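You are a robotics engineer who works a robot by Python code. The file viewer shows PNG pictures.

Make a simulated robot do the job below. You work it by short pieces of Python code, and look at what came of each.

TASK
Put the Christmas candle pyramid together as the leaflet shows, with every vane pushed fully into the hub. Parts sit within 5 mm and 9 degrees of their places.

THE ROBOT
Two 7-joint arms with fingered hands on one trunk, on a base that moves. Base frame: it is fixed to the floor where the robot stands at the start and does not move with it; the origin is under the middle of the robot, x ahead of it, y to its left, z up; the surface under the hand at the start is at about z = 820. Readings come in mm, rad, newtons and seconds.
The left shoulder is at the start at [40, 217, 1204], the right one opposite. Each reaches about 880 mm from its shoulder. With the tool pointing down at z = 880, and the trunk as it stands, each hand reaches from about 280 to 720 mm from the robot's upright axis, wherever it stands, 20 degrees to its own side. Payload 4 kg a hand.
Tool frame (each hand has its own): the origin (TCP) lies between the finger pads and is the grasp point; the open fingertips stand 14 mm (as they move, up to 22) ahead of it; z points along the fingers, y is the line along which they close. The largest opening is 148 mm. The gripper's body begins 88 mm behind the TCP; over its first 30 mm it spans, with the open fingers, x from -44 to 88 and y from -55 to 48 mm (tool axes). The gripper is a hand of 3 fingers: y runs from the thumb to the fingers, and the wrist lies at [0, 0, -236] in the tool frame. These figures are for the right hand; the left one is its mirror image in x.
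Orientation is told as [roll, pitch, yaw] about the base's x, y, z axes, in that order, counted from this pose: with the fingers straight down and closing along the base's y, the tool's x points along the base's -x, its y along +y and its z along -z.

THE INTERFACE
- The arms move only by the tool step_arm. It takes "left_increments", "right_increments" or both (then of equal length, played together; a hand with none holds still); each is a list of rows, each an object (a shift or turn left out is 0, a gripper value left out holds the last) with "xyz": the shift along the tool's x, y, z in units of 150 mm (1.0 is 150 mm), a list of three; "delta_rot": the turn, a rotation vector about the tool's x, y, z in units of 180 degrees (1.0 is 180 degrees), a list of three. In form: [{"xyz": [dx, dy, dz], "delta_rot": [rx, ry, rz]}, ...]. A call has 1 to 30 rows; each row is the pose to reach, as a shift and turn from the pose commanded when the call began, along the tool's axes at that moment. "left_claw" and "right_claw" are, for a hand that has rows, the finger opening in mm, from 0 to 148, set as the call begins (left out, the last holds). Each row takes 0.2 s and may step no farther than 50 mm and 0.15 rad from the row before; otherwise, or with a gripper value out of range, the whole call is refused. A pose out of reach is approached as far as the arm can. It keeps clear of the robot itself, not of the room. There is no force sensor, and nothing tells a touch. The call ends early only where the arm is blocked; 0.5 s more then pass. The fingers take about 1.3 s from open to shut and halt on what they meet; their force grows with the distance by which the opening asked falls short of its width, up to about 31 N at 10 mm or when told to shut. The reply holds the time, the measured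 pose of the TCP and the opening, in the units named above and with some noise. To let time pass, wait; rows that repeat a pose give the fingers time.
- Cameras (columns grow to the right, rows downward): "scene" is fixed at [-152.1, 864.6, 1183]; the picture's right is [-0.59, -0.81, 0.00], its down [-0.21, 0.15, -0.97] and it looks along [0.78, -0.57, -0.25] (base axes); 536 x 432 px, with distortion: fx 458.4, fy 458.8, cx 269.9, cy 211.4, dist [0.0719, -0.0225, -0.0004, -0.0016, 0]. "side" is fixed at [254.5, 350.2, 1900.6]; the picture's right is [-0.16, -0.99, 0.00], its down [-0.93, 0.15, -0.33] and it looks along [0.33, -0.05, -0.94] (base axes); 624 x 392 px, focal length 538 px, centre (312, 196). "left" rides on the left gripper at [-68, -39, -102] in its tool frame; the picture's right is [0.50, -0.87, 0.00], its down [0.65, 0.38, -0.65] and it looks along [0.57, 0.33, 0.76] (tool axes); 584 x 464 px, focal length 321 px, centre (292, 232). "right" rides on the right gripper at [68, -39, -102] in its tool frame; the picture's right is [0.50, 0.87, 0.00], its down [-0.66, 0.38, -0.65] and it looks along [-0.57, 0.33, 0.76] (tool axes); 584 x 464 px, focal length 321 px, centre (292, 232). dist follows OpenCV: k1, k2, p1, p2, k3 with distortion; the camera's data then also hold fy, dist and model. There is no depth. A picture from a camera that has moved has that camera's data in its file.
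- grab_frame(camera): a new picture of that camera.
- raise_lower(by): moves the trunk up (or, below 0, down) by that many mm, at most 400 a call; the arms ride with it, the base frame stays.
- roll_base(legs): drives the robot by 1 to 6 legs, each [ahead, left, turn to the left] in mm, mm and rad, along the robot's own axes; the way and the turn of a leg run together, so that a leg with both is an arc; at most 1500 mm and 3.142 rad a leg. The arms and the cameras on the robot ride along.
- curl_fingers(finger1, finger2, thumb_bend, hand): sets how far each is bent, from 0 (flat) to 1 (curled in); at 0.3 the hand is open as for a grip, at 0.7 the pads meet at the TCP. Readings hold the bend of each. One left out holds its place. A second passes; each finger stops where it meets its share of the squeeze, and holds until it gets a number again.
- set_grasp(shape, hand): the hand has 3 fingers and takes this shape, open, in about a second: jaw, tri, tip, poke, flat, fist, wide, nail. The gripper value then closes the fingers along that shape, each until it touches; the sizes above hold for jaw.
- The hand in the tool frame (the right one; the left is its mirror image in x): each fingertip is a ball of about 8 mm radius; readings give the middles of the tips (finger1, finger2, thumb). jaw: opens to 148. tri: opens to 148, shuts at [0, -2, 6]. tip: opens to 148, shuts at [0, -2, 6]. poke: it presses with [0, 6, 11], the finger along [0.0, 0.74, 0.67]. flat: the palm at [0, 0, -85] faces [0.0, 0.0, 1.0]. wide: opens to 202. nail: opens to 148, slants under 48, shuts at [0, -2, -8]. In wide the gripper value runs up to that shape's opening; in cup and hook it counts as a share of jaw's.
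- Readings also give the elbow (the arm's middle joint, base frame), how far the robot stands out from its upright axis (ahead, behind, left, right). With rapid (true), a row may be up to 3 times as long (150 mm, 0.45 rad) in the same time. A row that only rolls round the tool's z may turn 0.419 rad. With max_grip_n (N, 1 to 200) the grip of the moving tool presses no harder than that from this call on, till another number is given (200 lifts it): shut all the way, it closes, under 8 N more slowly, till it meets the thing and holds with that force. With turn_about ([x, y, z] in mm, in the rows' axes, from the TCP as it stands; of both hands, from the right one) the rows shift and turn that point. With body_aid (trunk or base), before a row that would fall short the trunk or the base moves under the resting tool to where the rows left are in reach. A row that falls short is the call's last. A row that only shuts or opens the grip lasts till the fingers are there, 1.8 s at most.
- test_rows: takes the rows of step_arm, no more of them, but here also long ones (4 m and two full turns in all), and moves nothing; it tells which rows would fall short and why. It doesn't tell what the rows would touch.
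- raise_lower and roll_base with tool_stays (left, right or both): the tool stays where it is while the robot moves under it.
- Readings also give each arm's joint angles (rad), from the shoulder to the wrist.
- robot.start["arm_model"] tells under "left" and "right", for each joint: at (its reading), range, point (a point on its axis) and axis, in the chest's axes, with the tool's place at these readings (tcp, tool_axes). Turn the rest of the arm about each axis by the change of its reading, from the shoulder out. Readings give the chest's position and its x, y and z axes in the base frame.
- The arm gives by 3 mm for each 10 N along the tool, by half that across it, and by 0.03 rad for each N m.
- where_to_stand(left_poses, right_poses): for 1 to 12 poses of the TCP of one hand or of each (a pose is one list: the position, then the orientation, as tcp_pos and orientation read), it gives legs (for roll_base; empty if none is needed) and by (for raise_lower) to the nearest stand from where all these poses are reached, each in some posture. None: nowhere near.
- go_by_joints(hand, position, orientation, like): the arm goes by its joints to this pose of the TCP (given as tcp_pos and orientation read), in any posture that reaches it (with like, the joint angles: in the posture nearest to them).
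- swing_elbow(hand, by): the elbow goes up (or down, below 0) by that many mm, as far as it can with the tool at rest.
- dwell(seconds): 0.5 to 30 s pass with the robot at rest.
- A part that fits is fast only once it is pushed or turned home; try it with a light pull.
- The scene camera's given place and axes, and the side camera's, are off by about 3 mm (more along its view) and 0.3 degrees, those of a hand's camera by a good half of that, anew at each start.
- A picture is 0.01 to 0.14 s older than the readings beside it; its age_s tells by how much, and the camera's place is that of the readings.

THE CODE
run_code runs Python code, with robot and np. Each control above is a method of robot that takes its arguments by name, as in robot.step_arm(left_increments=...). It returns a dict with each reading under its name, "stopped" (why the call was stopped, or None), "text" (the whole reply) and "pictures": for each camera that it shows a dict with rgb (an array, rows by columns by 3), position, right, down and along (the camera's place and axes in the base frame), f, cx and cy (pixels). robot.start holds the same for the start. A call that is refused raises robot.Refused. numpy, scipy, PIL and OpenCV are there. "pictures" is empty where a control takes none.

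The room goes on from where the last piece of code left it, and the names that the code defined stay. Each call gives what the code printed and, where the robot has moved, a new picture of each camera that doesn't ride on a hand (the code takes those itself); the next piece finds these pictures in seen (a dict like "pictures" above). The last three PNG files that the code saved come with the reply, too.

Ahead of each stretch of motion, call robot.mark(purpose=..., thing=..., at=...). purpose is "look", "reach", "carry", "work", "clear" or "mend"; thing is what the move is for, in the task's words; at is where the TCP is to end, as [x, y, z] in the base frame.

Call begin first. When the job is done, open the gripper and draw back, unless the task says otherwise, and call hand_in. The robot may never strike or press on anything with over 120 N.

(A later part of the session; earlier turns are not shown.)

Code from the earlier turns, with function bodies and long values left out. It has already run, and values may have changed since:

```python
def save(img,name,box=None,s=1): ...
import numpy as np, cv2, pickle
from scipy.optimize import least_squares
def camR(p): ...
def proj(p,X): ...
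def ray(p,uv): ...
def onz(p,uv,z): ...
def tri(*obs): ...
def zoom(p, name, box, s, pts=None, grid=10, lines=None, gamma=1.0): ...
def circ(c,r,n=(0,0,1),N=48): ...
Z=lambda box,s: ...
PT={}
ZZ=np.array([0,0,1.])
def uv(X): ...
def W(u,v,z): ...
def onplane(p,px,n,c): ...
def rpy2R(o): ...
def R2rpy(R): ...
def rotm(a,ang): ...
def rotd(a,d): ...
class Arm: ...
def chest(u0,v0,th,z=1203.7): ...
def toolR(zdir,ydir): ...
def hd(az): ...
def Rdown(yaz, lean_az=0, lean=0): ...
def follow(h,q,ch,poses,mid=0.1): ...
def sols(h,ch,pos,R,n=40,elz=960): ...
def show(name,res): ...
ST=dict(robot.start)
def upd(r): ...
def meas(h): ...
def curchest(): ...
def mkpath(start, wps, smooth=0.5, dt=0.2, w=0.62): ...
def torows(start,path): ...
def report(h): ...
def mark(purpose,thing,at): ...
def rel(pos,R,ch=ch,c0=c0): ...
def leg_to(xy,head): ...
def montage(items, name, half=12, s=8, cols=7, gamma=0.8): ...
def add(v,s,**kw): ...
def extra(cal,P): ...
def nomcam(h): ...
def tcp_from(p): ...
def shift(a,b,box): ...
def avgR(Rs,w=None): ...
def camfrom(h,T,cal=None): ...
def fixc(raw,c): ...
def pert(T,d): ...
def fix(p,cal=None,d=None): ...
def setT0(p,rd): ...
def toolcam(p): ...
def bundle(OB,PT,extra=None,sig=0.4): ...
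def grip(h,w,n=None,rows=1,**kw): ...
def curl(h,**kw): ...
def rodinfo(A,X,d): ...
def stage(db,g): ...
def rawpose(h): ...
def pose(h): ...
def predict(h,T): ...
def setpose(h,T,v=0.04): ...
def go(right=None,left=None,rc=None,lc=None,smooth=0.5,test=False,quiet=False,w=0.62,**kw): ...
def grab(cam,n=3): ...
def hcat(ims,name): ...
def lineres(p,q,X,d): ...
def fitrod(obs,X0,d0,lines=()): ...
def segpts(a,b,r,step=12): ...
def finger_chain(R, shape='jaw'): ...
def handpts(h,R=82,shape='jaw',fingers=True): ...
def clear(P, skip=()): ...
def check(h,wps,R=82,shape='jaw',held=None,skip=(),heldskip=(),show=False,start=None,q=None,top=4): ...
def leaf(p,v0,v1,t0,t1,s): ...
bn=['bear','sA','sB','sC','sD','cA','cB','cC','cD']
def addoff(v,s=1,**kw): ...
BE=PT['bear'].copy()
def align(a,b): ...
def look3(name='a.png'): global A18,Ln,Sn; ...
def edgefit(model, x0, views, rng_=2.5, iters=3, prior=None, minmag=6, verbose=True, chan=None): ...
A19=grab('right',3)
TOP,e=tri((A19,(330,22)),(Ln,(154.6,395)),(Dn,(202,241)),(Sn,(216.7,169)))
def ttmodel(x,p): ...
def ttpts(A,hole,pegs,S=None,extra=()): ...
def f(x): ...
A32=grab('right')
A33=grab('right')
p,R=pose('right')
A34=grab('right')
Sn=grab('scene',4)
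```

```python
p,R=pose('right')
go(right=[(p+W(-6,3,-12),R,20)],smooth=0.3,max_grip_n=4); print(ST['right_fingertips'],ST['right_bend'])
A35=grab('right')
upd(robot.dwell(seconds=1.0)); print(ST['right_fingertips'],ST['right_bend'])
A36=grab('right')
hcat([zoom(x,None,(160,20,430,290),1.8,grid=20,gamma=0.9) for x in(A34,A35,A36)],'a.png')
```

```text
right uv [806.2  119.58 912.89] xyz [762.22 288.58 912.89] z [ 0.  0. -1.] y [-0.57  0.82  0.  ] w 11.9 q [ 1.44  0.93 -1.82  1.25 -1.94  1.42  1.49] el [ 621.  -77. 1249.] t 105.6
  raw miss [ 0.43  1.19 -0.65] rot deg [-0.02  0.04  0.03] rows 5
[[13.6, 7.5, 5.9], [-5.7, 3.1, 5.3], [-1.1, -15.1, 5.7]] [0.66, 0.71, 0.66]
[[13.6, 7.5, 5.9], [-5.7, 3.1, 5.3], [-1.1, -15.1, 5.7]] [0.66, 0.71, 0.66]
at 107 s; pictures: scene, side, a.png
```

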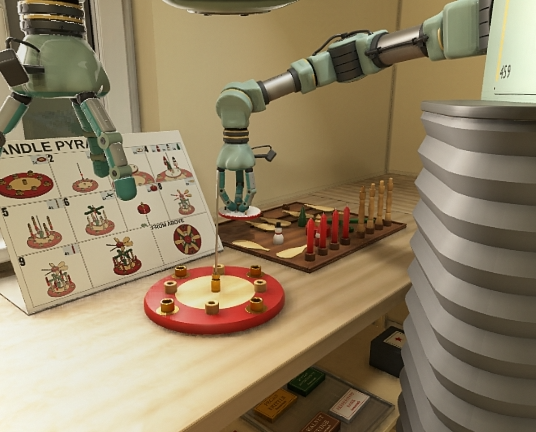

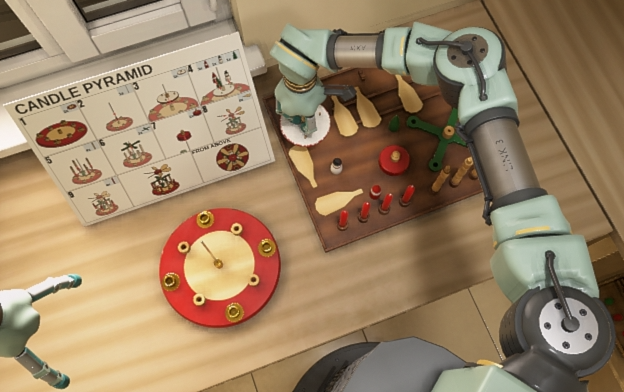

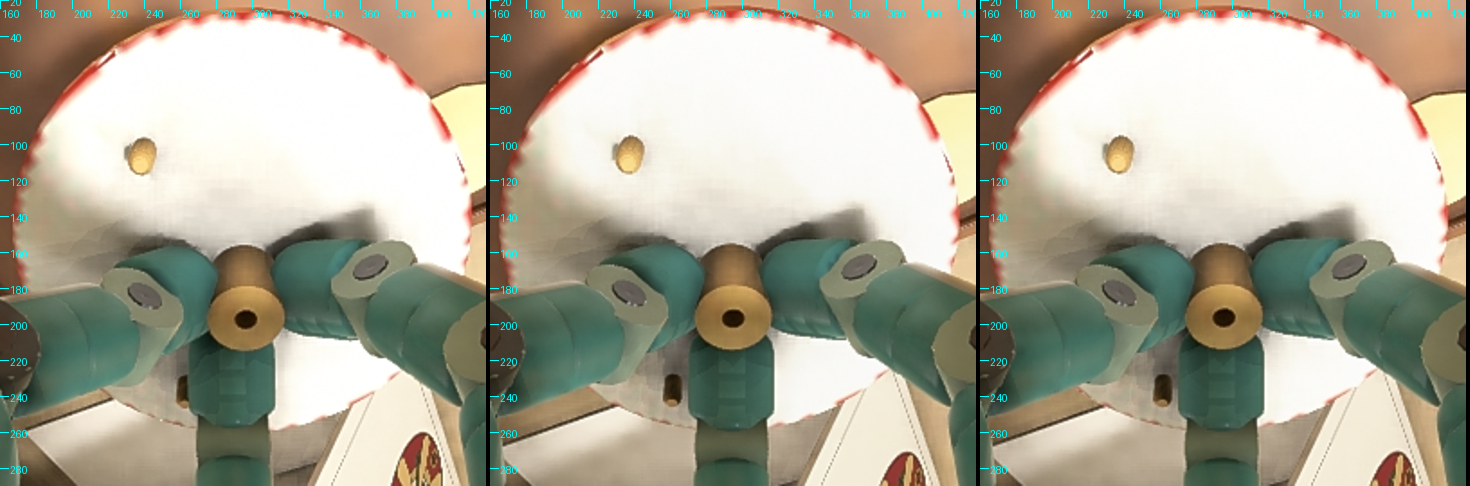

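```python
def ttmodel(x,p):
    n=np.array([x[3],x[4],1.]); n/=np.linalg.norm(n); c=np.array(x[:3])
    return [circ(c,52,n,N=120),circ(c+19.2*n,7.9,n,N=40),circ(c+19.2*n,2.27,n,N=20)]
p,R=pose('right'); Rc_=Rdown(160)
Ph=TOP+[0,0,23.6+22]-Rc_@np.array([4,-3,0])
wps=[(W(770,150,1020),Rdown(135),150),(W(670,290,1110),Rdown(150),170),(Ph+[0,0,8],Rc_,130),(Ph,Rc_,60)]
held=[(4+52*np.cos(a),-3+52*np.sin(a),20,4) for a in np.linspace(0,6.28,24)]
check('right',wps,(12,12,12),held=held,skip=('tt',)); 
if go(right=wps,test=True):
    go(right=wps,smooth=0.8); print(ST['right_fingertips'])
    A37=grab('right'); Sn=grab('scene',6); Ln=grab('left',4); Dn=grab('side',4)
    a=zoom(A37,None,(160,10,430,290),2.2,grid=20,gamma=1.3); b=zoom(Sn,None,(175,120,260,200),8,grid=10,pts=[TOP]); hcat([a,b],'a.png')
    zoom(Ln,'b.png',(60,330,260,464),6,grid=20,pts=[TOP])
```

```text
clear: [(('held', 'leaflet'), 23, 1), (('hand', 'shaft'), 26, 17), (('held', 'shaft'), 28, 13), (('hand', 'leaflet'), 34, 0)] q [ 1.8   0.44 -1.76  1.65 -1.92  1.76  1.6 ] err 0.0
18 rows: ok
right uv [ 588.22  375.52 1096.78] xyz [ 494.72  492.21 1096.78] z [ 0. -0. -1.] y [-0.94  0.34 -0.  ] w 11.1 q [ 1.8   0.46 -1.74  1.69 -1.94  1.78  1.61] el [ 618.   94. 1355.] t 111.6
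  raw miss [-0.48 -1.46 -1.53] rot deg [-0.07 -0.13 -0.14] rows 19
[[13.6, 7.5, 5.9], [-6.2, 3.4, 5.0], [-1.1, -15.1, 5.7]]
at 112 s; pictures: scene, side, a.png, b.png
```

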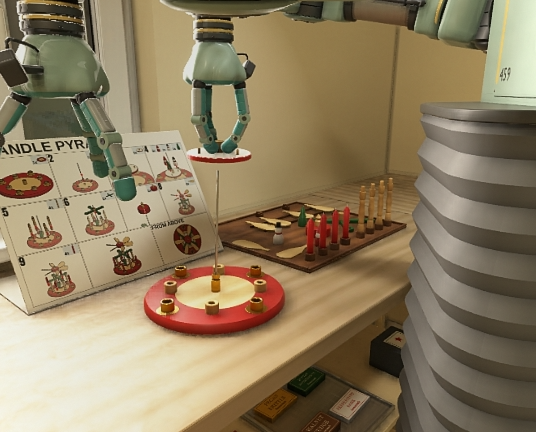

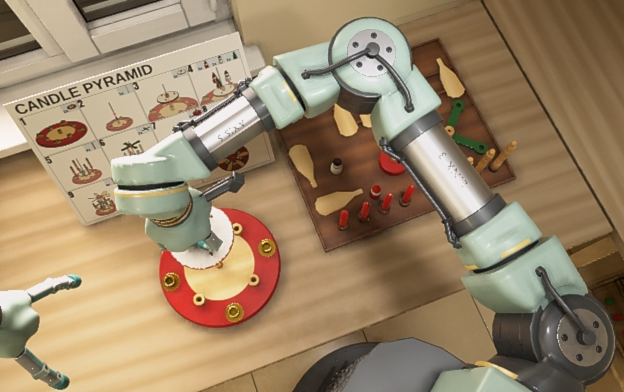

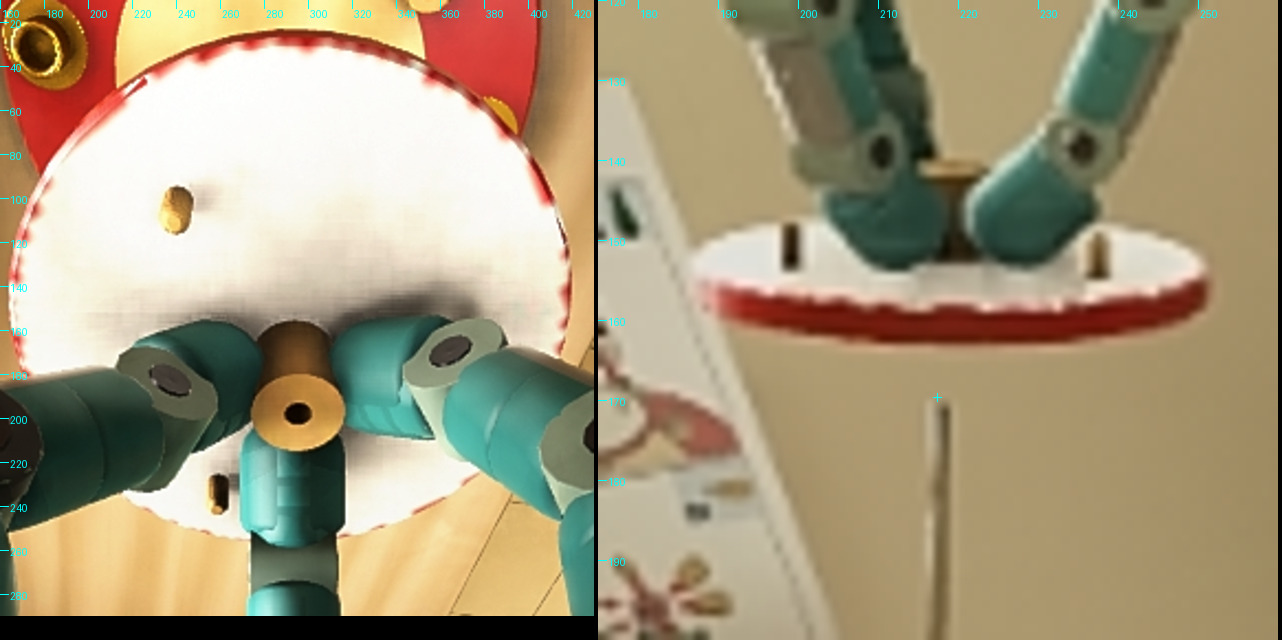

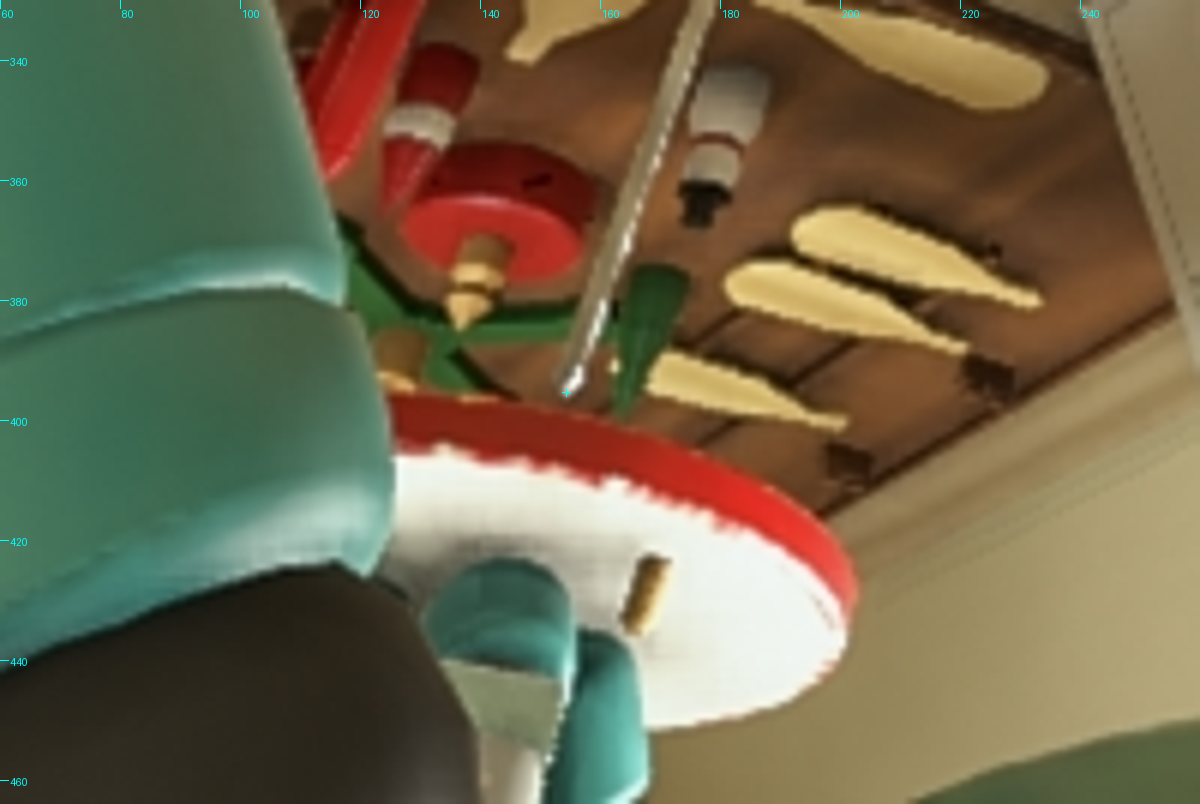

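```python
def basis(n):
    a=np.cross(n,[1,0,0] if abs(n[0])<.9 else [0,1,0]); a/=np.linalg.norm(a); return a,np.cross(n,a)
def arc(c,r,n,p,near,N=60,margin=0.15):
    # part of a cylinder's end circle on the side facing (near) or facing away from the camera
    to=np.asarray(p['position'])-c; w=to-(to@n)*n; D=np.linalg.norm(w); w/=D; b=np.cross(n,w); a0=np.arccos(min(r/D,1))
    t=np.linspace(-a0+margin,a0-margin,N) if near else np.linspace(a0+margin,2*np.pi-a0-margin,N)
    return c+r*(np.outer(np.cos(t),w)+np.outer(np.sin(t),b))
def nrm(x): n=np.array([x[3],x[4],1.]); return n/np.linalg.norm(n)
def ttmodel(x,p):
    n=nrm(x); c=np.array(x[:3]); r,t=x[5],x[6]
    out=[arc(c,r,n,p,False,90),arc(c-t*n,r,n,p,True,70)]
    if p['cam']=='right': out+=[circ(c+x[7]*n,7.9,n,N=60),circ(c+x[7]*n,2.27,n,N=30)]
    return out
p,R=A37['T']; c0=p+R@np.array([4,-3,17.5])
x0=[*c0,0,0,52,6.8,19.4]
pr=lambda x:[(x[5]-52)/0.3,(x[6]-6.8)/0.3,(x[7]-19.4)/0.4]
vs=[A37,Sn,Ln,Dn]
x=edgefit(ttmodel,x0,vs,rng_=4,prior=pr); x=edgefit(ttmodel,x,vs,rng_=2,prior=pr)
n=nrm(x); c=np.array(x[:3]); print(uv(c),uv(n)*57.3,'hole bottom - tip',uv(c-x[6]*n-TOP))
T2,e=tri((Sn,(217.3,169.6)),(Ln,(154.3,395.7)),(fix(A19),(330,22))); print(uv(T2),e)
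a=zoom(A37,None,(160,10,430,290),2.2,grid=20,gamma=1.3,lines=ttmodel(x,A37)); b=zoom(Sn,None,(180,130,260,180),10,grid=10,pts=[T2,c-x[6]*n],lines=ttmodel(x,Sn)); hcat([a,b],'a.png')
a=zoom(Ln,None,(110,380,220,464),7,grid=20,pts=[T2,c-x[6]*n],lines=ttmodel(x,Ln)); b=zoom(Dn,None,(165,200,245,275),8,grid=10,pts=[T2],lines=ttmodel(x,Dn)); hcat([a,b],'b.png')
```

```text
edgefit [ 498.07  485.63 1081.96   -0.05   -0.     49.79    8.98   17.26] n 528 median px 0.32
edgefit [ 498.13  485.61 1081.89   -0.05   -0.     49.73    8.98   17.4 ] n 521 median px 0.31
[ 590.15  368.34 1081.89] [-2.85  0.43 57.23] hole bottom - tip [ 0.44 -3.91 20.24]
[ 590.15  371.85 1052.67] [ 0.35  0.13  0.04 -0.19  0.14 -0.06]
at 112 s; pictures: a.png, b.png
```

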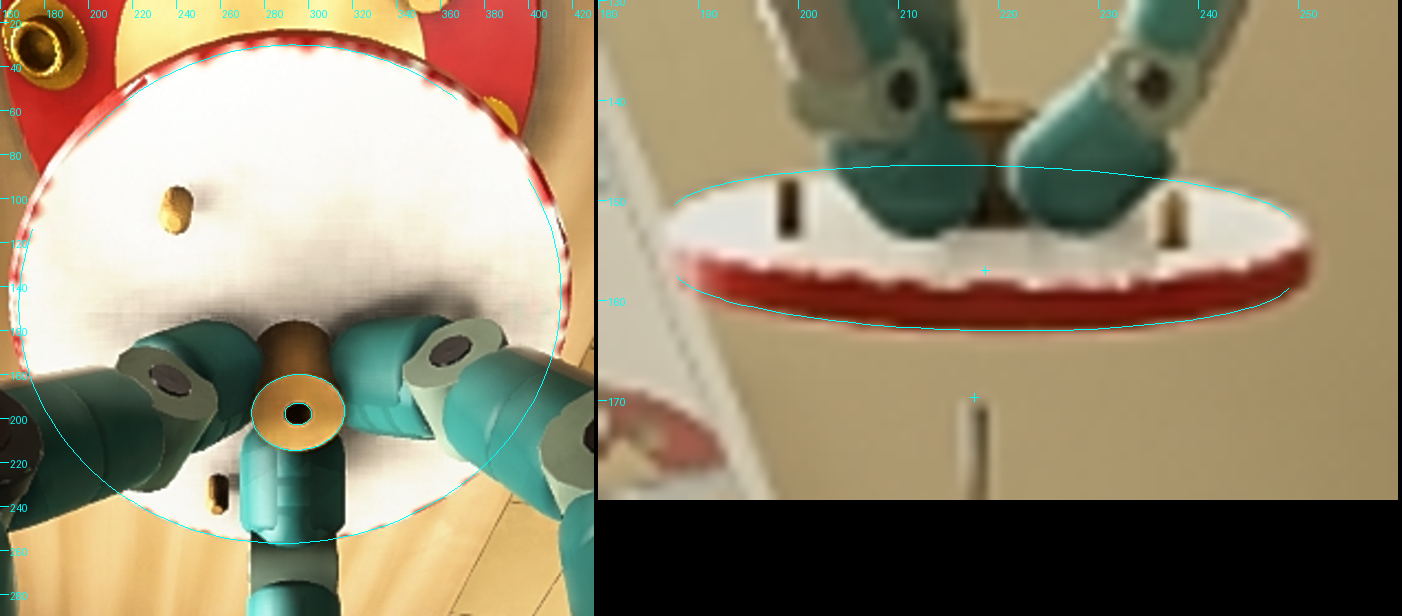

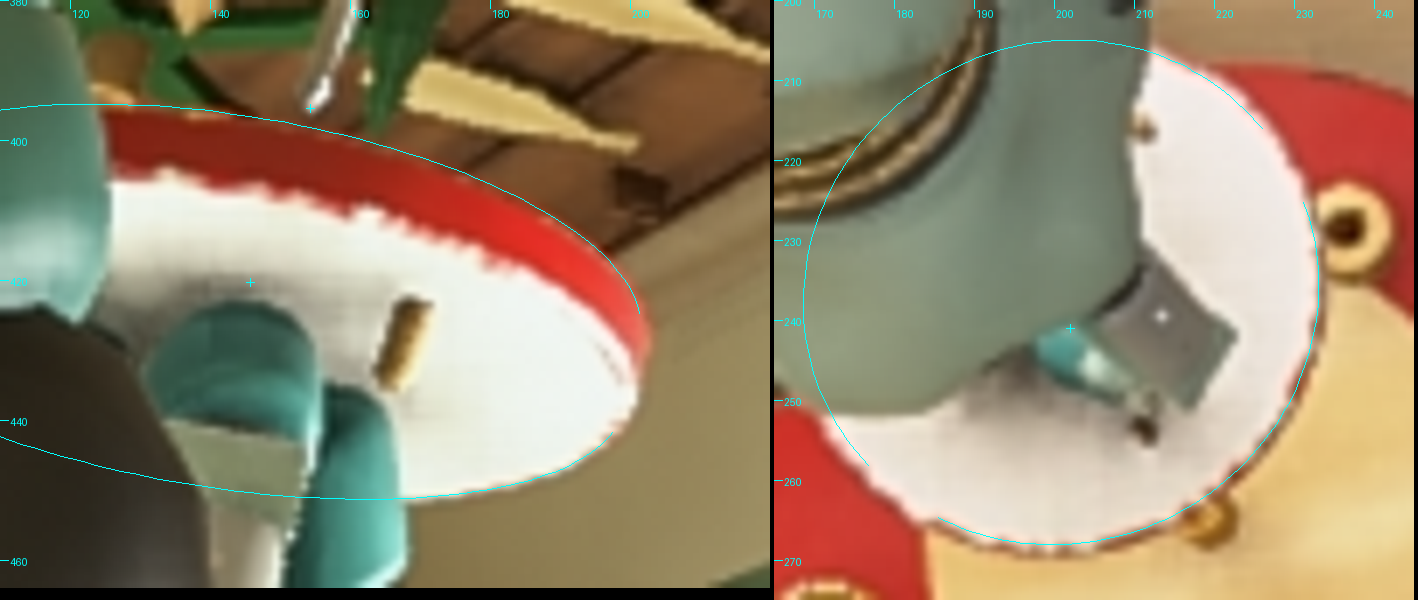

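```python
from scipy.spatial import ConvexHull
def hullres(p,P3,pts):
    q=proj(p,P3); E=ConvexHull(q).equations; return (np.asarray(pts,float)@E[:,:2].T+E[:,2]).max(1)
def disc(x): n=nrm(x); c=np.array(x[:3]); return np.r_[circ(c,x[5],n,N=180),circ(c-x[6]*n,x[5],n,N=180)]
h=Z((160,10),2.2); s_=Z((180,130),10); l_=Z((110,380),7); d_=Z((165,200),8)
sil=[(A37,[h(*a) for a in [(292,30),(140,77),(40,185),(9,300),(20,370),(430,62),(530,157),(571,290),(562,360),(150,512),(210,533),(400,527),(460,498)]],0.6),
(Sn,[s_(a-598,b) for a,b in [(663,232),(700,198),(780,178),(1230,193),(1290,215),(1313,255),(1290,293),(1200,319),(1000,334),(800,322),(720,303)]],0.35),
(Ln,[l_(*a) for a in [(130,107),(250,117),(380,141),(500,183),(600,248),(651,335),(630,410),(560,467),(440,497)]],0.4),
(Dn,[d_(a-774,b) for a,b in [(1160,47),(1250,103),(1305,185),(1324,290),(1290,410),(1220,495),(1130,547),(1040,556),(930,527),(830,437)]],0.4)]
def f(x):
    n=nrm(x); c=np.array(x[:3]); D=disc(x)
    r=[hullres(p,D,pts)/sg for p,pts,sg in sil]
    r.append((proj(A37,c+x[7]*n)[0]-h(298,413))/0.3); r.append((proj(Sn,c+x[7]*n)[0]-s_(990-598,110))/0.4)
    r.append([(x[5]-52)/0.5,(x[6]-6.8)/0.5,(x[7]-19.4)/0.5]); return np.concatenate(r)
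s=least_squares(f,x0,x_scale=[1,1,1,.02,.02,1,1,1]); x=s.x; print(x,s.fun)
n=nrm(x); c=np.array(x[:3]); print(uv(c),uv(n)*57.3,'hole bottom - tip',uv(c-x[6]*n-T2))
ln=lambda x:[circ(x[:3],x[5],nrm(x),N=90),circ(x[:3]-x[6]*nrm(x),x[5],nrm(x),N=90)]
a=zoom(A37,None,(160,10,430,290),2.2,grid=20,gamma=1.3,lines=ln(x)); b=zoom(Sn,None,(180,130,260,180),10,grid=10,pts=[T2,c-x[6]*n],lines=ln(x)); hcat([a,b],'a.png')
a=zoom(Ln,None,(110,380,220,464),7,grid=20,pts=[T2,c-x[6]*n],lines=ln(x)); b=zoom(Dn,None,(165,200,245,275),8,grid=10,pts=[T2],lines=ln(x)); hcat([a,b],'b.png')
```

```text
[ 497.95  485.5  1081.03   -0.04    0.     51.7     7.46   18.07] [ 0.34 -1.17  0.09  1.21  1.55  1.17 -1.26 -1.5   0.51 -1.42 -2.59  1.89  3.51 -0.38 -0.66  0.64 -0.29 -1.16  1.87  0.45  1.15  1.8   1.86  0.74
 -1.07 -0.6   0.47  0.35 -1.66 -0.39 -1.67 -0.    1.96  0.11 -0.28 -0.79 -1.54 -1.72 -0.79  0.94  0.26  0.54  0.86  0.64  0.89 -0.95 -0.28 -0.6
  1.32 -2.66]
[ 589.95  368.28 1081.03] [-2.26  0.69 57.25] hole bottom - tip [ 0.09 -3.67 20.91]
at 112 s; pictures: a.png, b.png
```

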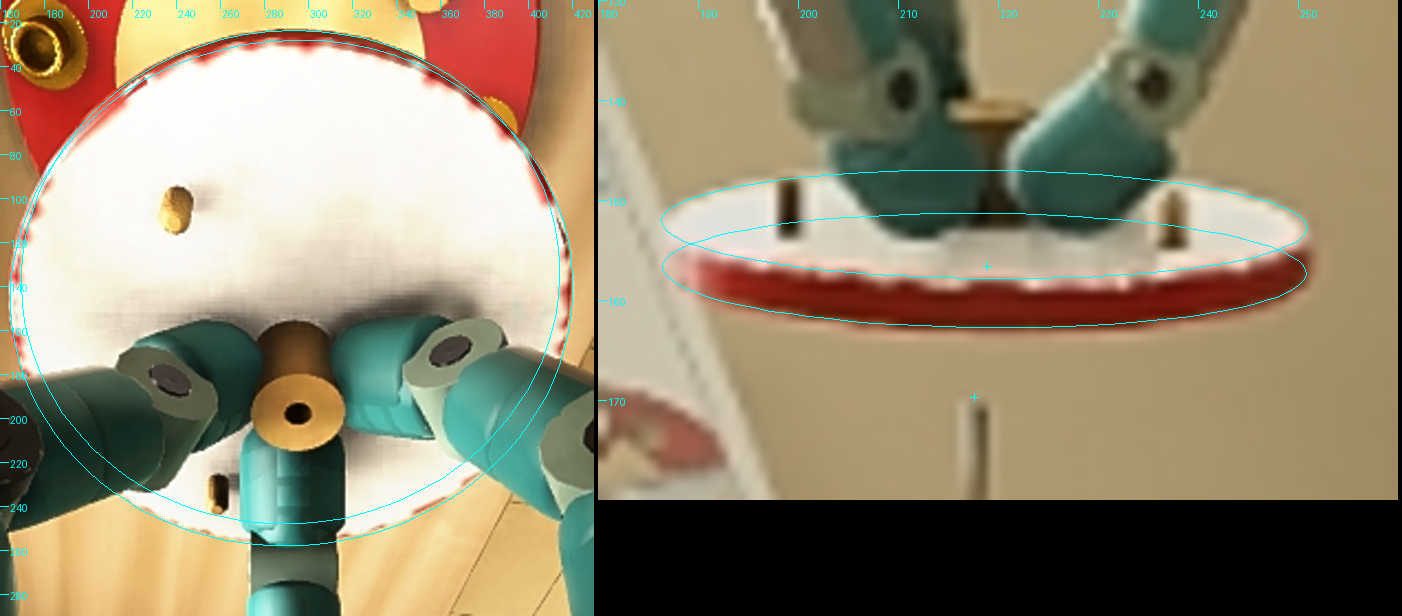

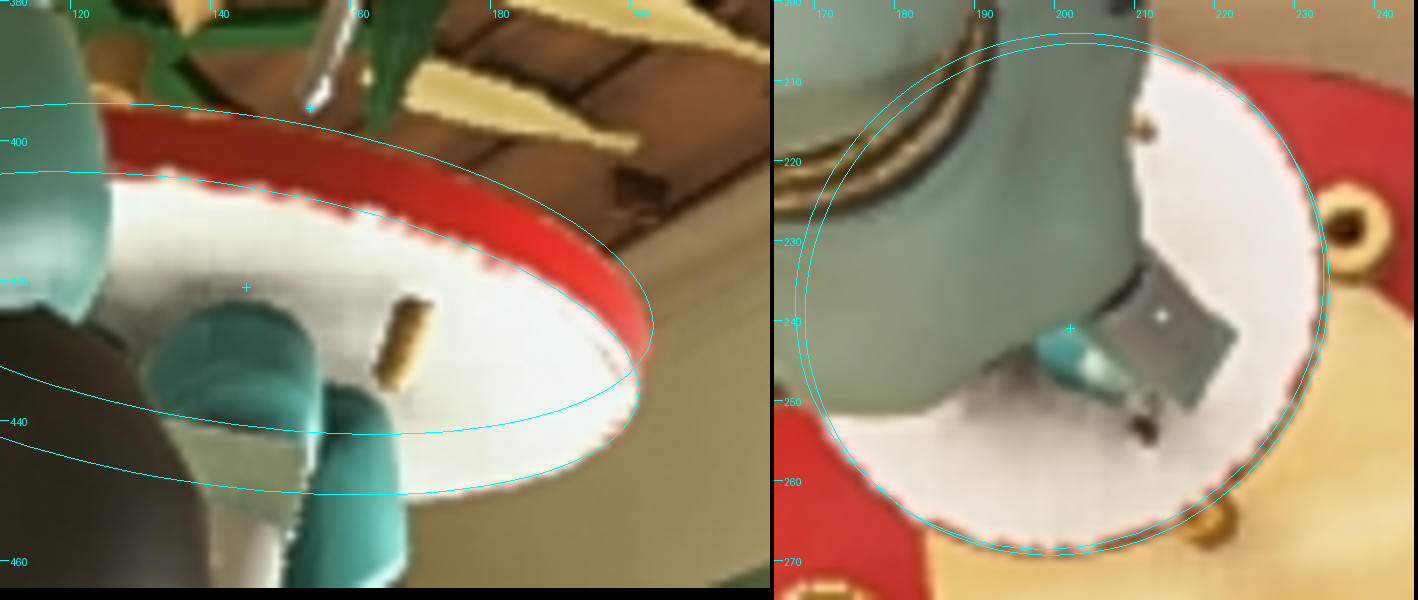

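```python
BOT=np.r_[BE[:2],838.]; sd=(T2-BOT)/np.linalg.norm(T2-BOT); print(uv(sd)*57.3)
p,R=A37['T']; hb=R.T@(c-x[6]*n-p); nt=R.T@n
Rn=align(n,sd)@R
def at(s): return T2+sd*s-Rn@hb
go(right=[(at(12),Rn,30),(at(4),Rn,15)],smooth=0.3)
def lookTT():
    global A38,Sn,Ln
    A38=grab('right'); Sn=grab('scene',4); Ln=grab('left',3); p,R=A38['T']; cb=p+R@hb; n=R@nt; L=[circ(cb,51.7,n,N=90),circ(cb+7*n,51.7,n,N=90),[BOT,T2]]
    k=proj(Sn,cb)[0].round().astype(int); b=zoom(Sn,None,(k[0]-40,k[1]-25,k[0]+40,k[1]+35),7,grid=10,pts=[cb],lines=L[:2])
    k=proj(Ln,cb)[0].round().astype(int); cc=zoom(Ln,None,(k[0]-40,k[1]-60,k[0]+65,min(464,k[1]+40)),4.2,grid=20,pts=[cb,T2],lines=L[:2])
    a=zoom(A38,None,(220,80,340,240),3,grid=20,gamma=1.1); hcat([a,b,cc],'a.png')
lookTT()
```

```text
[-2.25 -1.08 57.25]
right uv [ 587.69  378.78 1080.83] xyz [ 493.51  495.28 1080.83] z [ 0.    0.03 -1.  ] y [-0.94  0.34  0.01] w 11.1 q [ 1.76  0.47 -1.74  1.71 -1.96  1.74  1.64] el [ 621.   95. 1342.] t 113.0
  raw miss [-0.46  0.65  1.27] rot deg [-0.19  0.01  0.39] rows 6
at 113 s; pictures: scene, side, a.png
```

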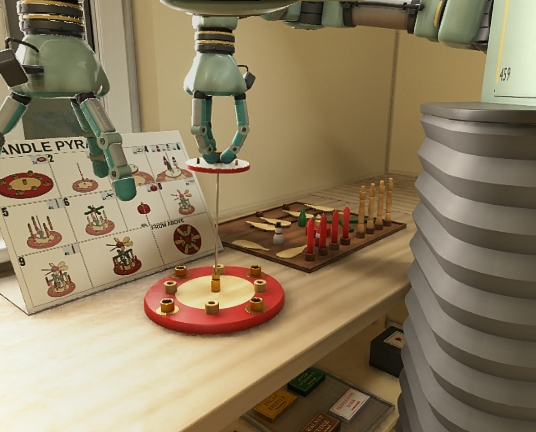

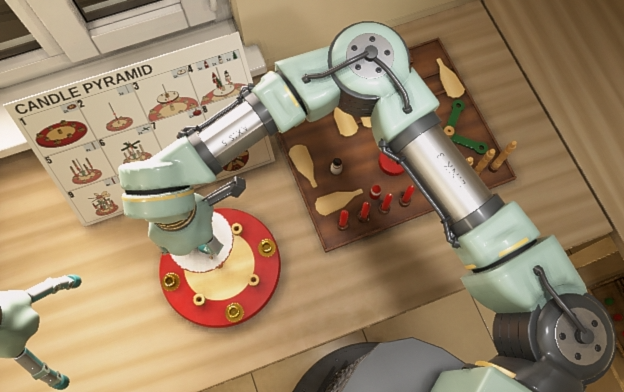

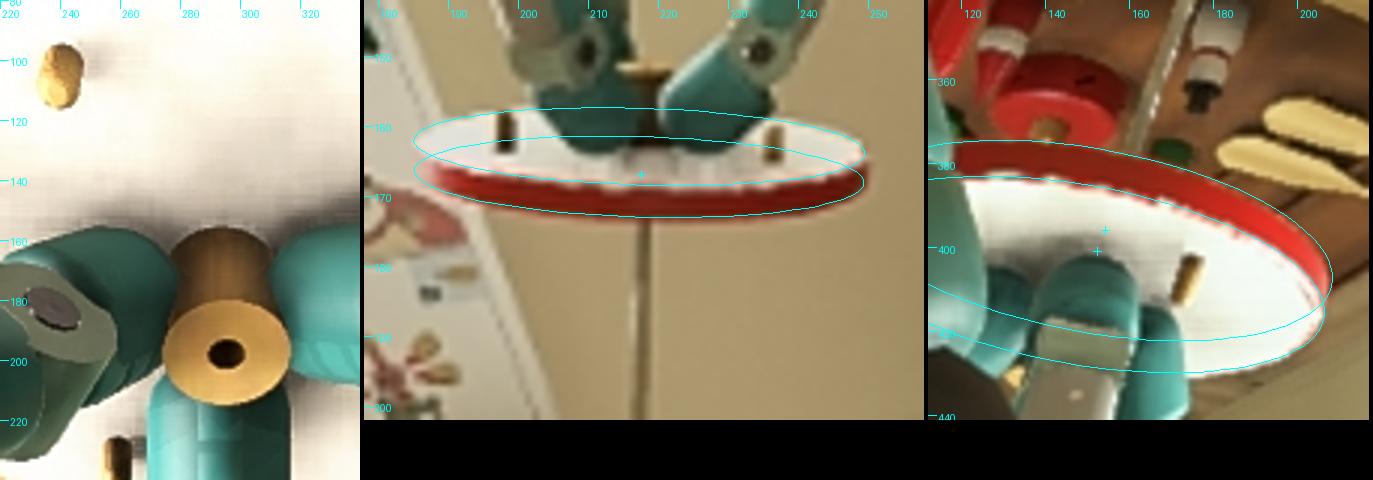

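```python
go(right=[(at(-8)+[0,0.3,0],Rn,10)],smooth=0.3)
lookTT()
```

```text
right uv [ 588.42  378.12 1067.97] xyz [ 494.37  494.79 1067.97] z [-0.    0.03 -1.  ] y [-0.94  0.34  0.01] w 11.4 q [ 1.73  0.47 -1.74  1.71 -1.97  1.71  1.65] el [ 625.   92. 1334.] t 114.9
  raw miss [-0.16 -1.68 -0.27] rot deg [ 0.11  0.38 -0.07] rows 8
at 115 s; pictures: scene, side, a.png
```

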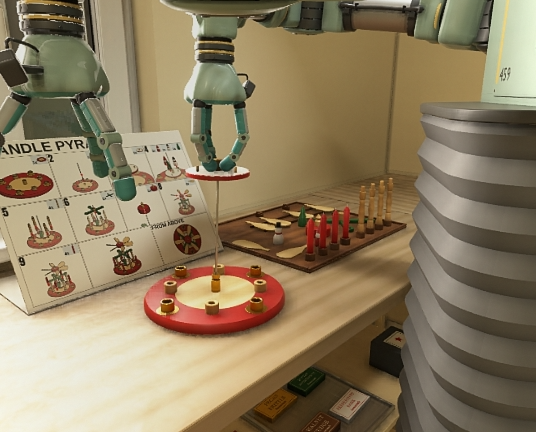

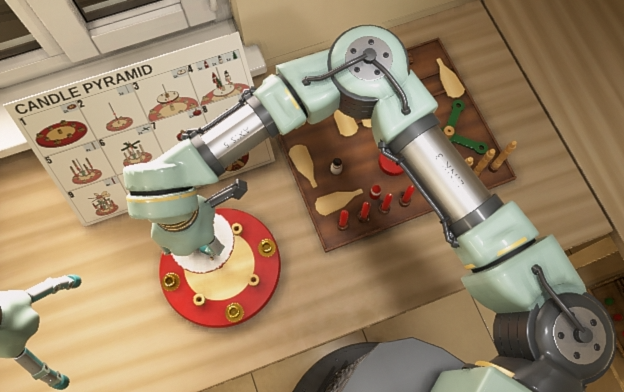

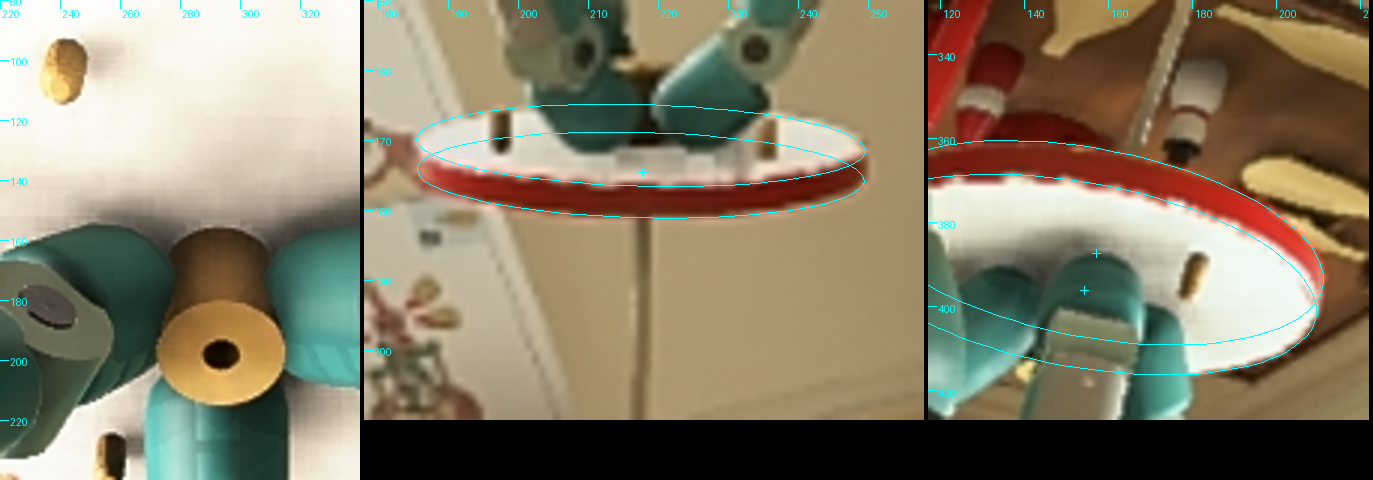

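```python
def hw(h,T,R=82,shape='jaw'):
    H=handpts(h,R,shape); return np.c_[H[:,:3]@T[1].T+T[0],H[:,3]]
def gap(A,B): return (np.linalg.norm(A[:,None,:3]-B[None,:,:3],axis=2)-A[:,None,3]-B[None,:,3]).min()
# right hand's end: shaft upright, its tip 5 mm under the palm
Rn0=align(Rn@nt,ZZ)@Rn
Pend=np.r_[BE[:2],1052.9-104]-Rn0@hb; print(uv(Pend),hb)
for la in (125,157):
  for tau in (45,55):
    RL=Rdown(la-180,la,tau); tt_=np.array([0,-15,6.])
    for zt in (949-12,869-10):
        PL=np.r_[BE[:2],zt]+hd(la)*36-RL@tt_; HL=hw('left',(PL,RL),(82,82,15))
        rad=np.linalg.norm(HL[:,:2]-BE[:2],axis=1); 
        obs=np.array([(*PT[k][:2],845,12) for k in('sA','sB','sC','sD','cA','cB','cC','cD')])
        print(la,tau,zt,'to right',gap(HL,hw('right',(Pend,Rn0),14)).round(),'to sockets',gap(HL,obs).round(1),'low',(HL[:,2]-HL[:,3]).min().round(),'shaft',(rad-HL[:,3]).min().round())
la=157; RL=Rdown(la-180,la,52)
PL=lambda zt,r=36: np.r_[BE[:2],zt]+hd(la)*r-RL@tt_
pL,RL0=pose('left')
wl=[(W(480,520,1000),Rdown(300,140,30)),(PL(930,95),RL),(PL(935,36),RL),(PL(859,36),RL),(PL(859,70),RL)]
check('left',wl,(82,82,15),skip=('base',),show=True); go(left=wl,test=True)
```

```text
[597.48 382.97 972.25] [ 6.18 -4.37 23.22]
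125 45 937 to right 7.0 to sockets 72.8 low 926.0 shaft 25.0
125 45 859 to right 23.0 to sockets 2.0 low 848.0 shaft 25.0
125 55 937 to right 14.0 to sockets 69.1 low 923.0 shaft 25.0
125 55 859 to right 42.0 to sockets -2.7 low 845.0 shaft 25.0
157 45 937 to right 1.0 to sockets 76.1 low 926.0 shaft 25.0
157 45 859 to right 38.0 to sockets 13.8 low 848.0 shaft 25.0
157 55 937 to right 8.0 to sockets 72.5 low 923.0 shaft 25.0
157 55 859 to right 46.0 to sockets 11.6 low 845.0 shaft 25.0
0 [ 1.53  0.35 -1.38  1.13 -2.38  2.11  0.69] 0.0 [ 259.  652. 1278.]
4 [ 1.39  0.5  -1.3   1.45 -2.2   1.87  1.32] 0.0 [ 208.  683. 1234.]
8 [ 1.13  0.64 -1.15  1.8  -2.21  1.57  2.  ] 0.0 [ 145.  695. 1166.]
12 [ 0.81  0.59 -1.    1.99 -2.48  1.33  2.59] 0.0 [ 117.  657. 1077.]
16 [ 0.59  0.35 -0.94  1.91 -2.83  1.21  2.9 ] 0.0 [ 139.  575. 1004.]
20 [ 0.37  0.29 -0.76  1.82 -2.82  1.15  2.64] 0.0 [ 99. 525. 962.]
clear: [(('hand', 'shaft'), 14, 17), (('hand', 'table'), 20, 20), (('arm', 'table'), 141, 20), (('arm', 'base'), 147, 19)] q [ 0.37  0.29 -0.76  1.82 -2.82  1.15  2.64] err 0.0
21 rows: ok
at 115 s; pictures: scene, side
```

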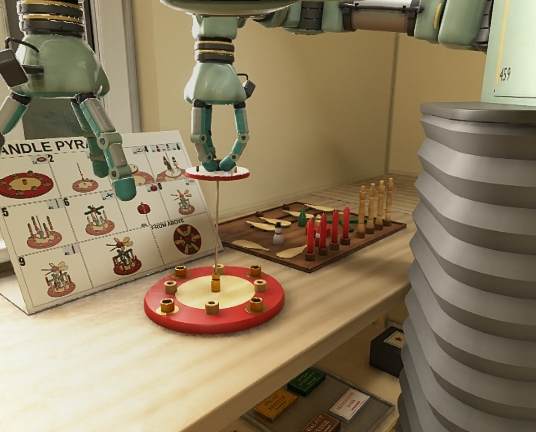

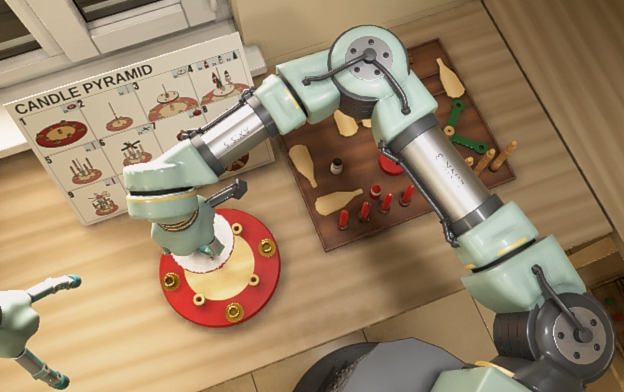

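```python
RL=Rdown(la-180,la,55); tt_=np.array([0,-12,6.])
PL=lambda zt,r=41: np.r_[BE[:2],zt]+hd(la)*r-RL@tt_
HL=hw('left',(PL(938),RL),(90,90,12)); HR=hw('right',(Pend,Rn0),(14,14,14))
D=np.linalg.norm(HL[:,None,:3]-HR[None,:,:3],axis=2)-HL[:,None,3]-HR[None,:,3]; i,j=np.unravel_index(D.argmin(),D.shape); print(D.min(),handpts('left',(90,90,12))[i],handpts('right',14)[j])
print('open rise',gap(HL,hw('right',(Pend,Rn0),(25,25,25))))
Rm=avgR([Rn,Rn0]); 
def along(zb,f):
    d=(1-f)*sd+f*ZZ; d/=np.linalg.norm(d); Rr=align(Rn@nt,d)@Rn; return (BOT+d*(zb-838)/d[2]-Rr@hb,Rr)
wr=[(*along(1018,0.15),25)]
mark('carry','turntable',Pend)
go(right=wr,smooth=0.4)
lookTT()
```

```text
13.384416312481349 [ 68.02  39.27 -31.85  10.  ] [-35.74  20.64 -39.97  11.  ]
open rise 9.59097148634806
right uv [ 590.6   380.47 1041.4 ] xyz [ 496.    497.56 1041.4 ] z [-0.    0.03 -1.  ] y [-0.94  0.34  0.01] w 11.3 q [ 1.68  0.46 -1.75  1.69 -2.    1.67  1.67] el [ 624.   96. 1317.] t 117.0
  raw miss [-0.16  1.53 -0.02] rot deg [ 0.34  0.08 -0.09] rows 8
at 117 s; pictures: scene, side, a.png
```

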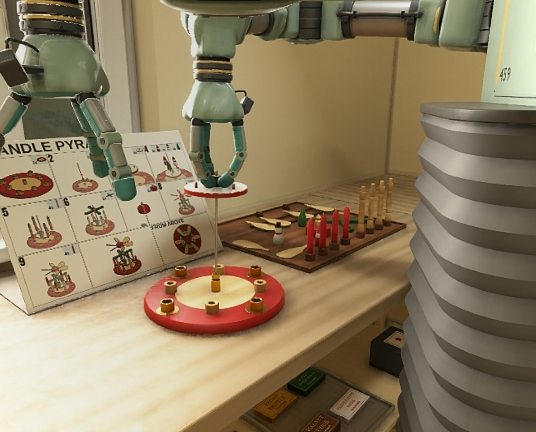

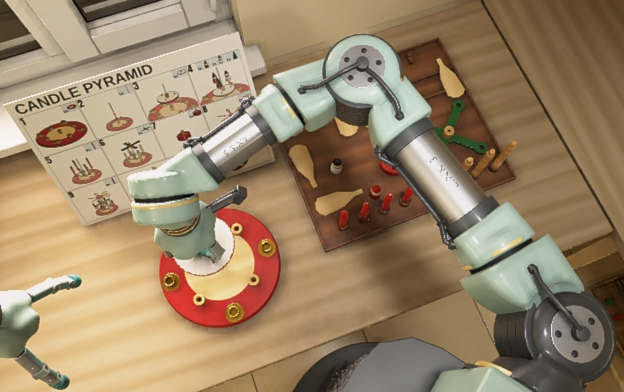

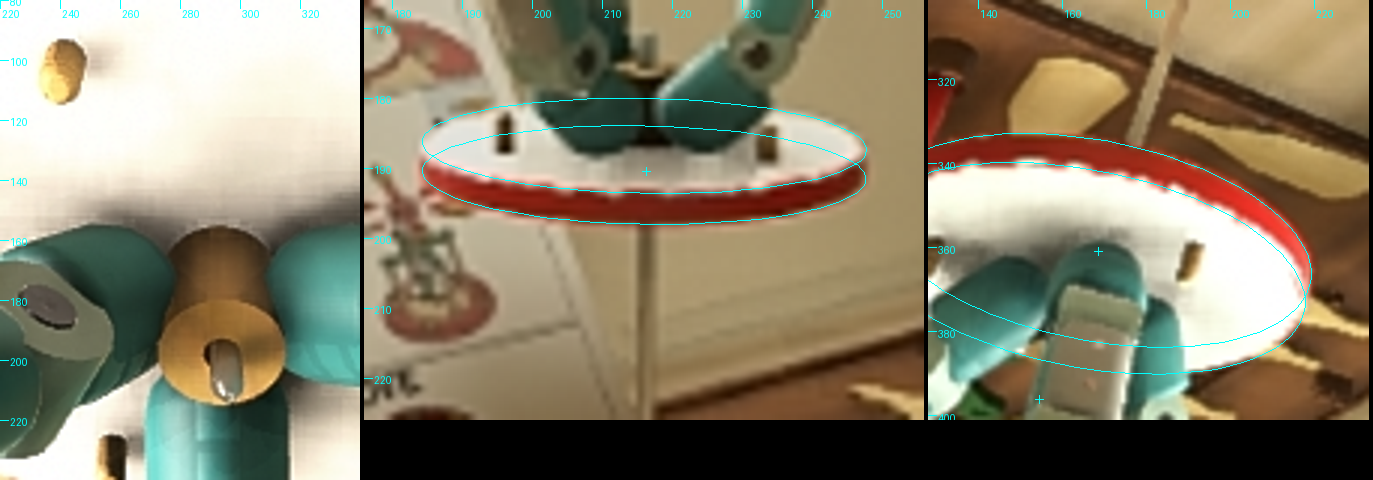

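```python
def along2(zb,d):
    d=d/np.linalg.norm(d); Rr=align(Rn@nt,d)@Rn; return (BOT+d*(zb-838)/d[2]-Rr@hb,Rr)
dE=ZZ+0.02*hd(337); Tend=along2(951,dE)
wr=[(*along2(985,0.5*sd+0.5*dE),25),(*Tend,25)]
wl=[(W(470,520,1010),Rdown(300,140,30)),(PL(925,105),RL)]
check('left',wl+[(PL(935,38),RL)],(82,82,15),skip=('base',))
if go(right=wr,left=wl,test=True):
    go(right=wr,left=wl)
    curl('left',finger1=0.25,finger2=0.25,thumb_bend=0.675)
    A38=grab('right'); Ln=grab('left'); Sn=grab('scene')
    hcat([zoom(A38,None,(100,0,484,464),1.5,grid=40),zoom(Ln,None,(0,0,584,464),1.5,grid=40,pts=[PT[k] for k in bn])],'a.png')
```

```text
clear: [(('hand', 'shaft'), 15, 18), (('hand', 'table'), 89, 16), (('arm', 'shaft'), 165, 18), (('hand', 'k1'), 190, 18)] q [ 0.56  0.31 -0.88  1.91 -2.83  1.2   2.85] err 0.0
17 rows: ok
right uv [600.48 381.59 974.76] xyz [505.4  500.75 974.76] z [-0.05  0.02 -1.  ] y [-0.94  0.34  0.05] w 11.3 q [ 1.55  0.45 -1.78  1.58 -2.02  1.59  1.61] el [ 624.  101. 1275.] t 121.4
  raw miss [ 0.64 -0.42  0.45] rot deg [-0.13 -0.31 -0.01] rows 17
left uv [504.51 416.47 938.71] xyz [404.21 514.39 938.71] z [ 0.75 -0.32 -0.57] y [ 0.53 -0.22  0.82] w 147.9 q [ 0.28  0.28 -0.56  2.07 -2.87  1.41  2.51] el [ 75. 512. 956.] t 121.4
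  raw miss [0.77 0.3  0.45] rot deg [-0.12  0.03  0.01] rows 17
left width 80.0 tips [[-76.1, 44.5, 2.7], [77.5, 44.2, 3.5], [-0.6, -13.2, 6.6]] bend [0.25, 0.25, 0.67] t 122.7
at 123 s; pictures: scene, side, a.png
```

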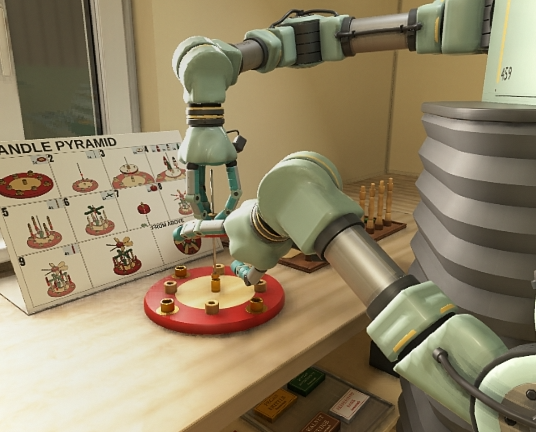

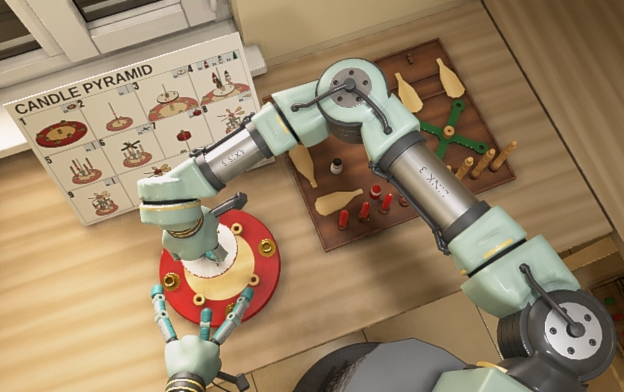

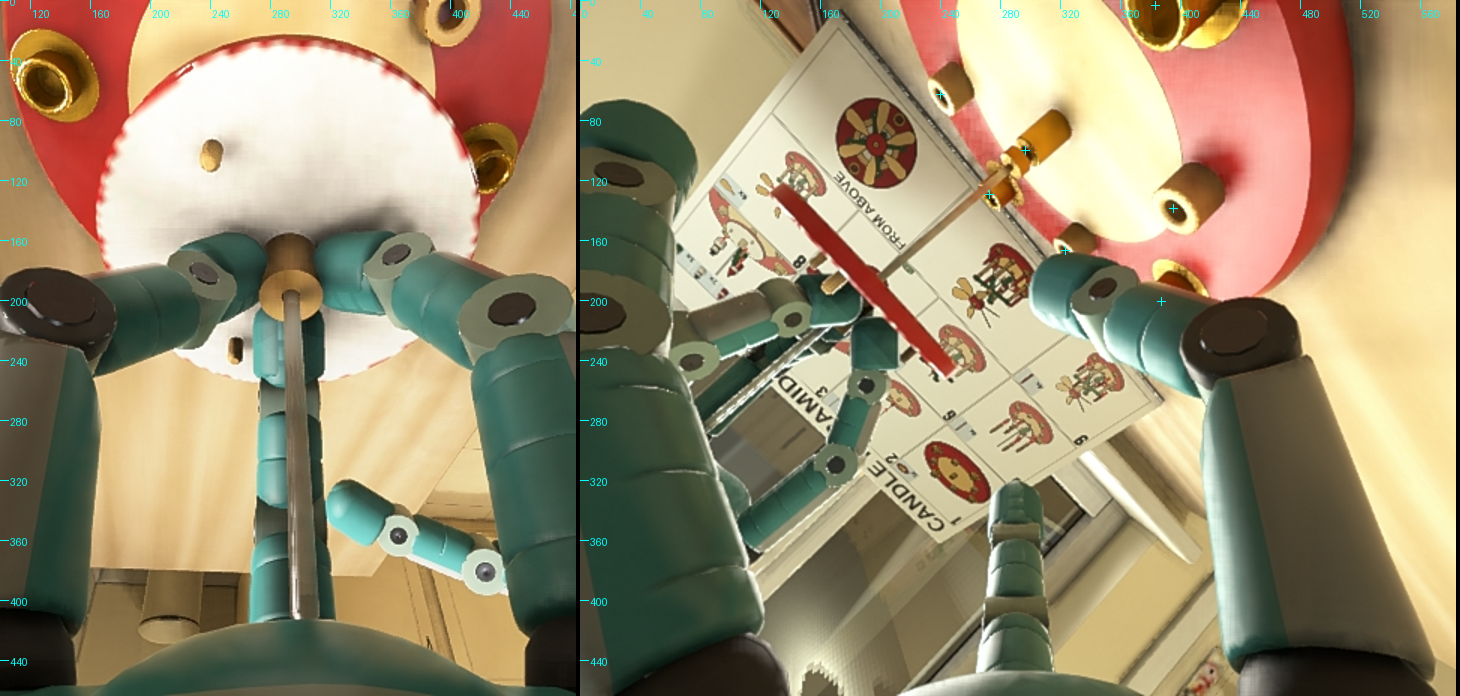

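```python
tt_=np.array([-0.6,-13.2,6.6])
PL=lambda zt,r=41: np.r_[BE[:2],zt]+hd(la)*r-RL@tt_
wl=[(PL(934,60),RL,80),(PL(938,37),RL,45),(PL(942,37),RL,20)]
print(gap(hw('left',(PL(942,37),RL),(88,88,13)),hw('right',pose('right'),(24,24,24))))
if go(left=wl+[(PL(858,38),RL),(PL(858,70),RL)],test=True):
    mark('reach','turntable',PL(942,37))
    go(left=wl,smooth=0.4)
    Ln=grab('left'); Dn=grab('side')
    hcat([zoom(Ln,None,(100,60,420,360),2.6,grid=40),zoom(Dn,None,(150,200,290,340),4.5,grid=20)],'a.png')
```

```text
8.932424897533387
12 rows: ok
left uv [566.99 388.61 956.03] xyz [471.19 500.47 956.03] z [ 0.75 -0.32 -0.57] y [ 0.53 -0.23  0.82] w 80.4 q [ 0.53  0.27 -0.82  1.93 -2.87  1.27  2.79] el [139. 548. 986.] t 124.8
  raw miss [ 0.32 -2.01 -0.78] rot deg [ 0.14 -0.12 -0.01] rows 9
at 125 s; pictures: scene, side, a.png
```

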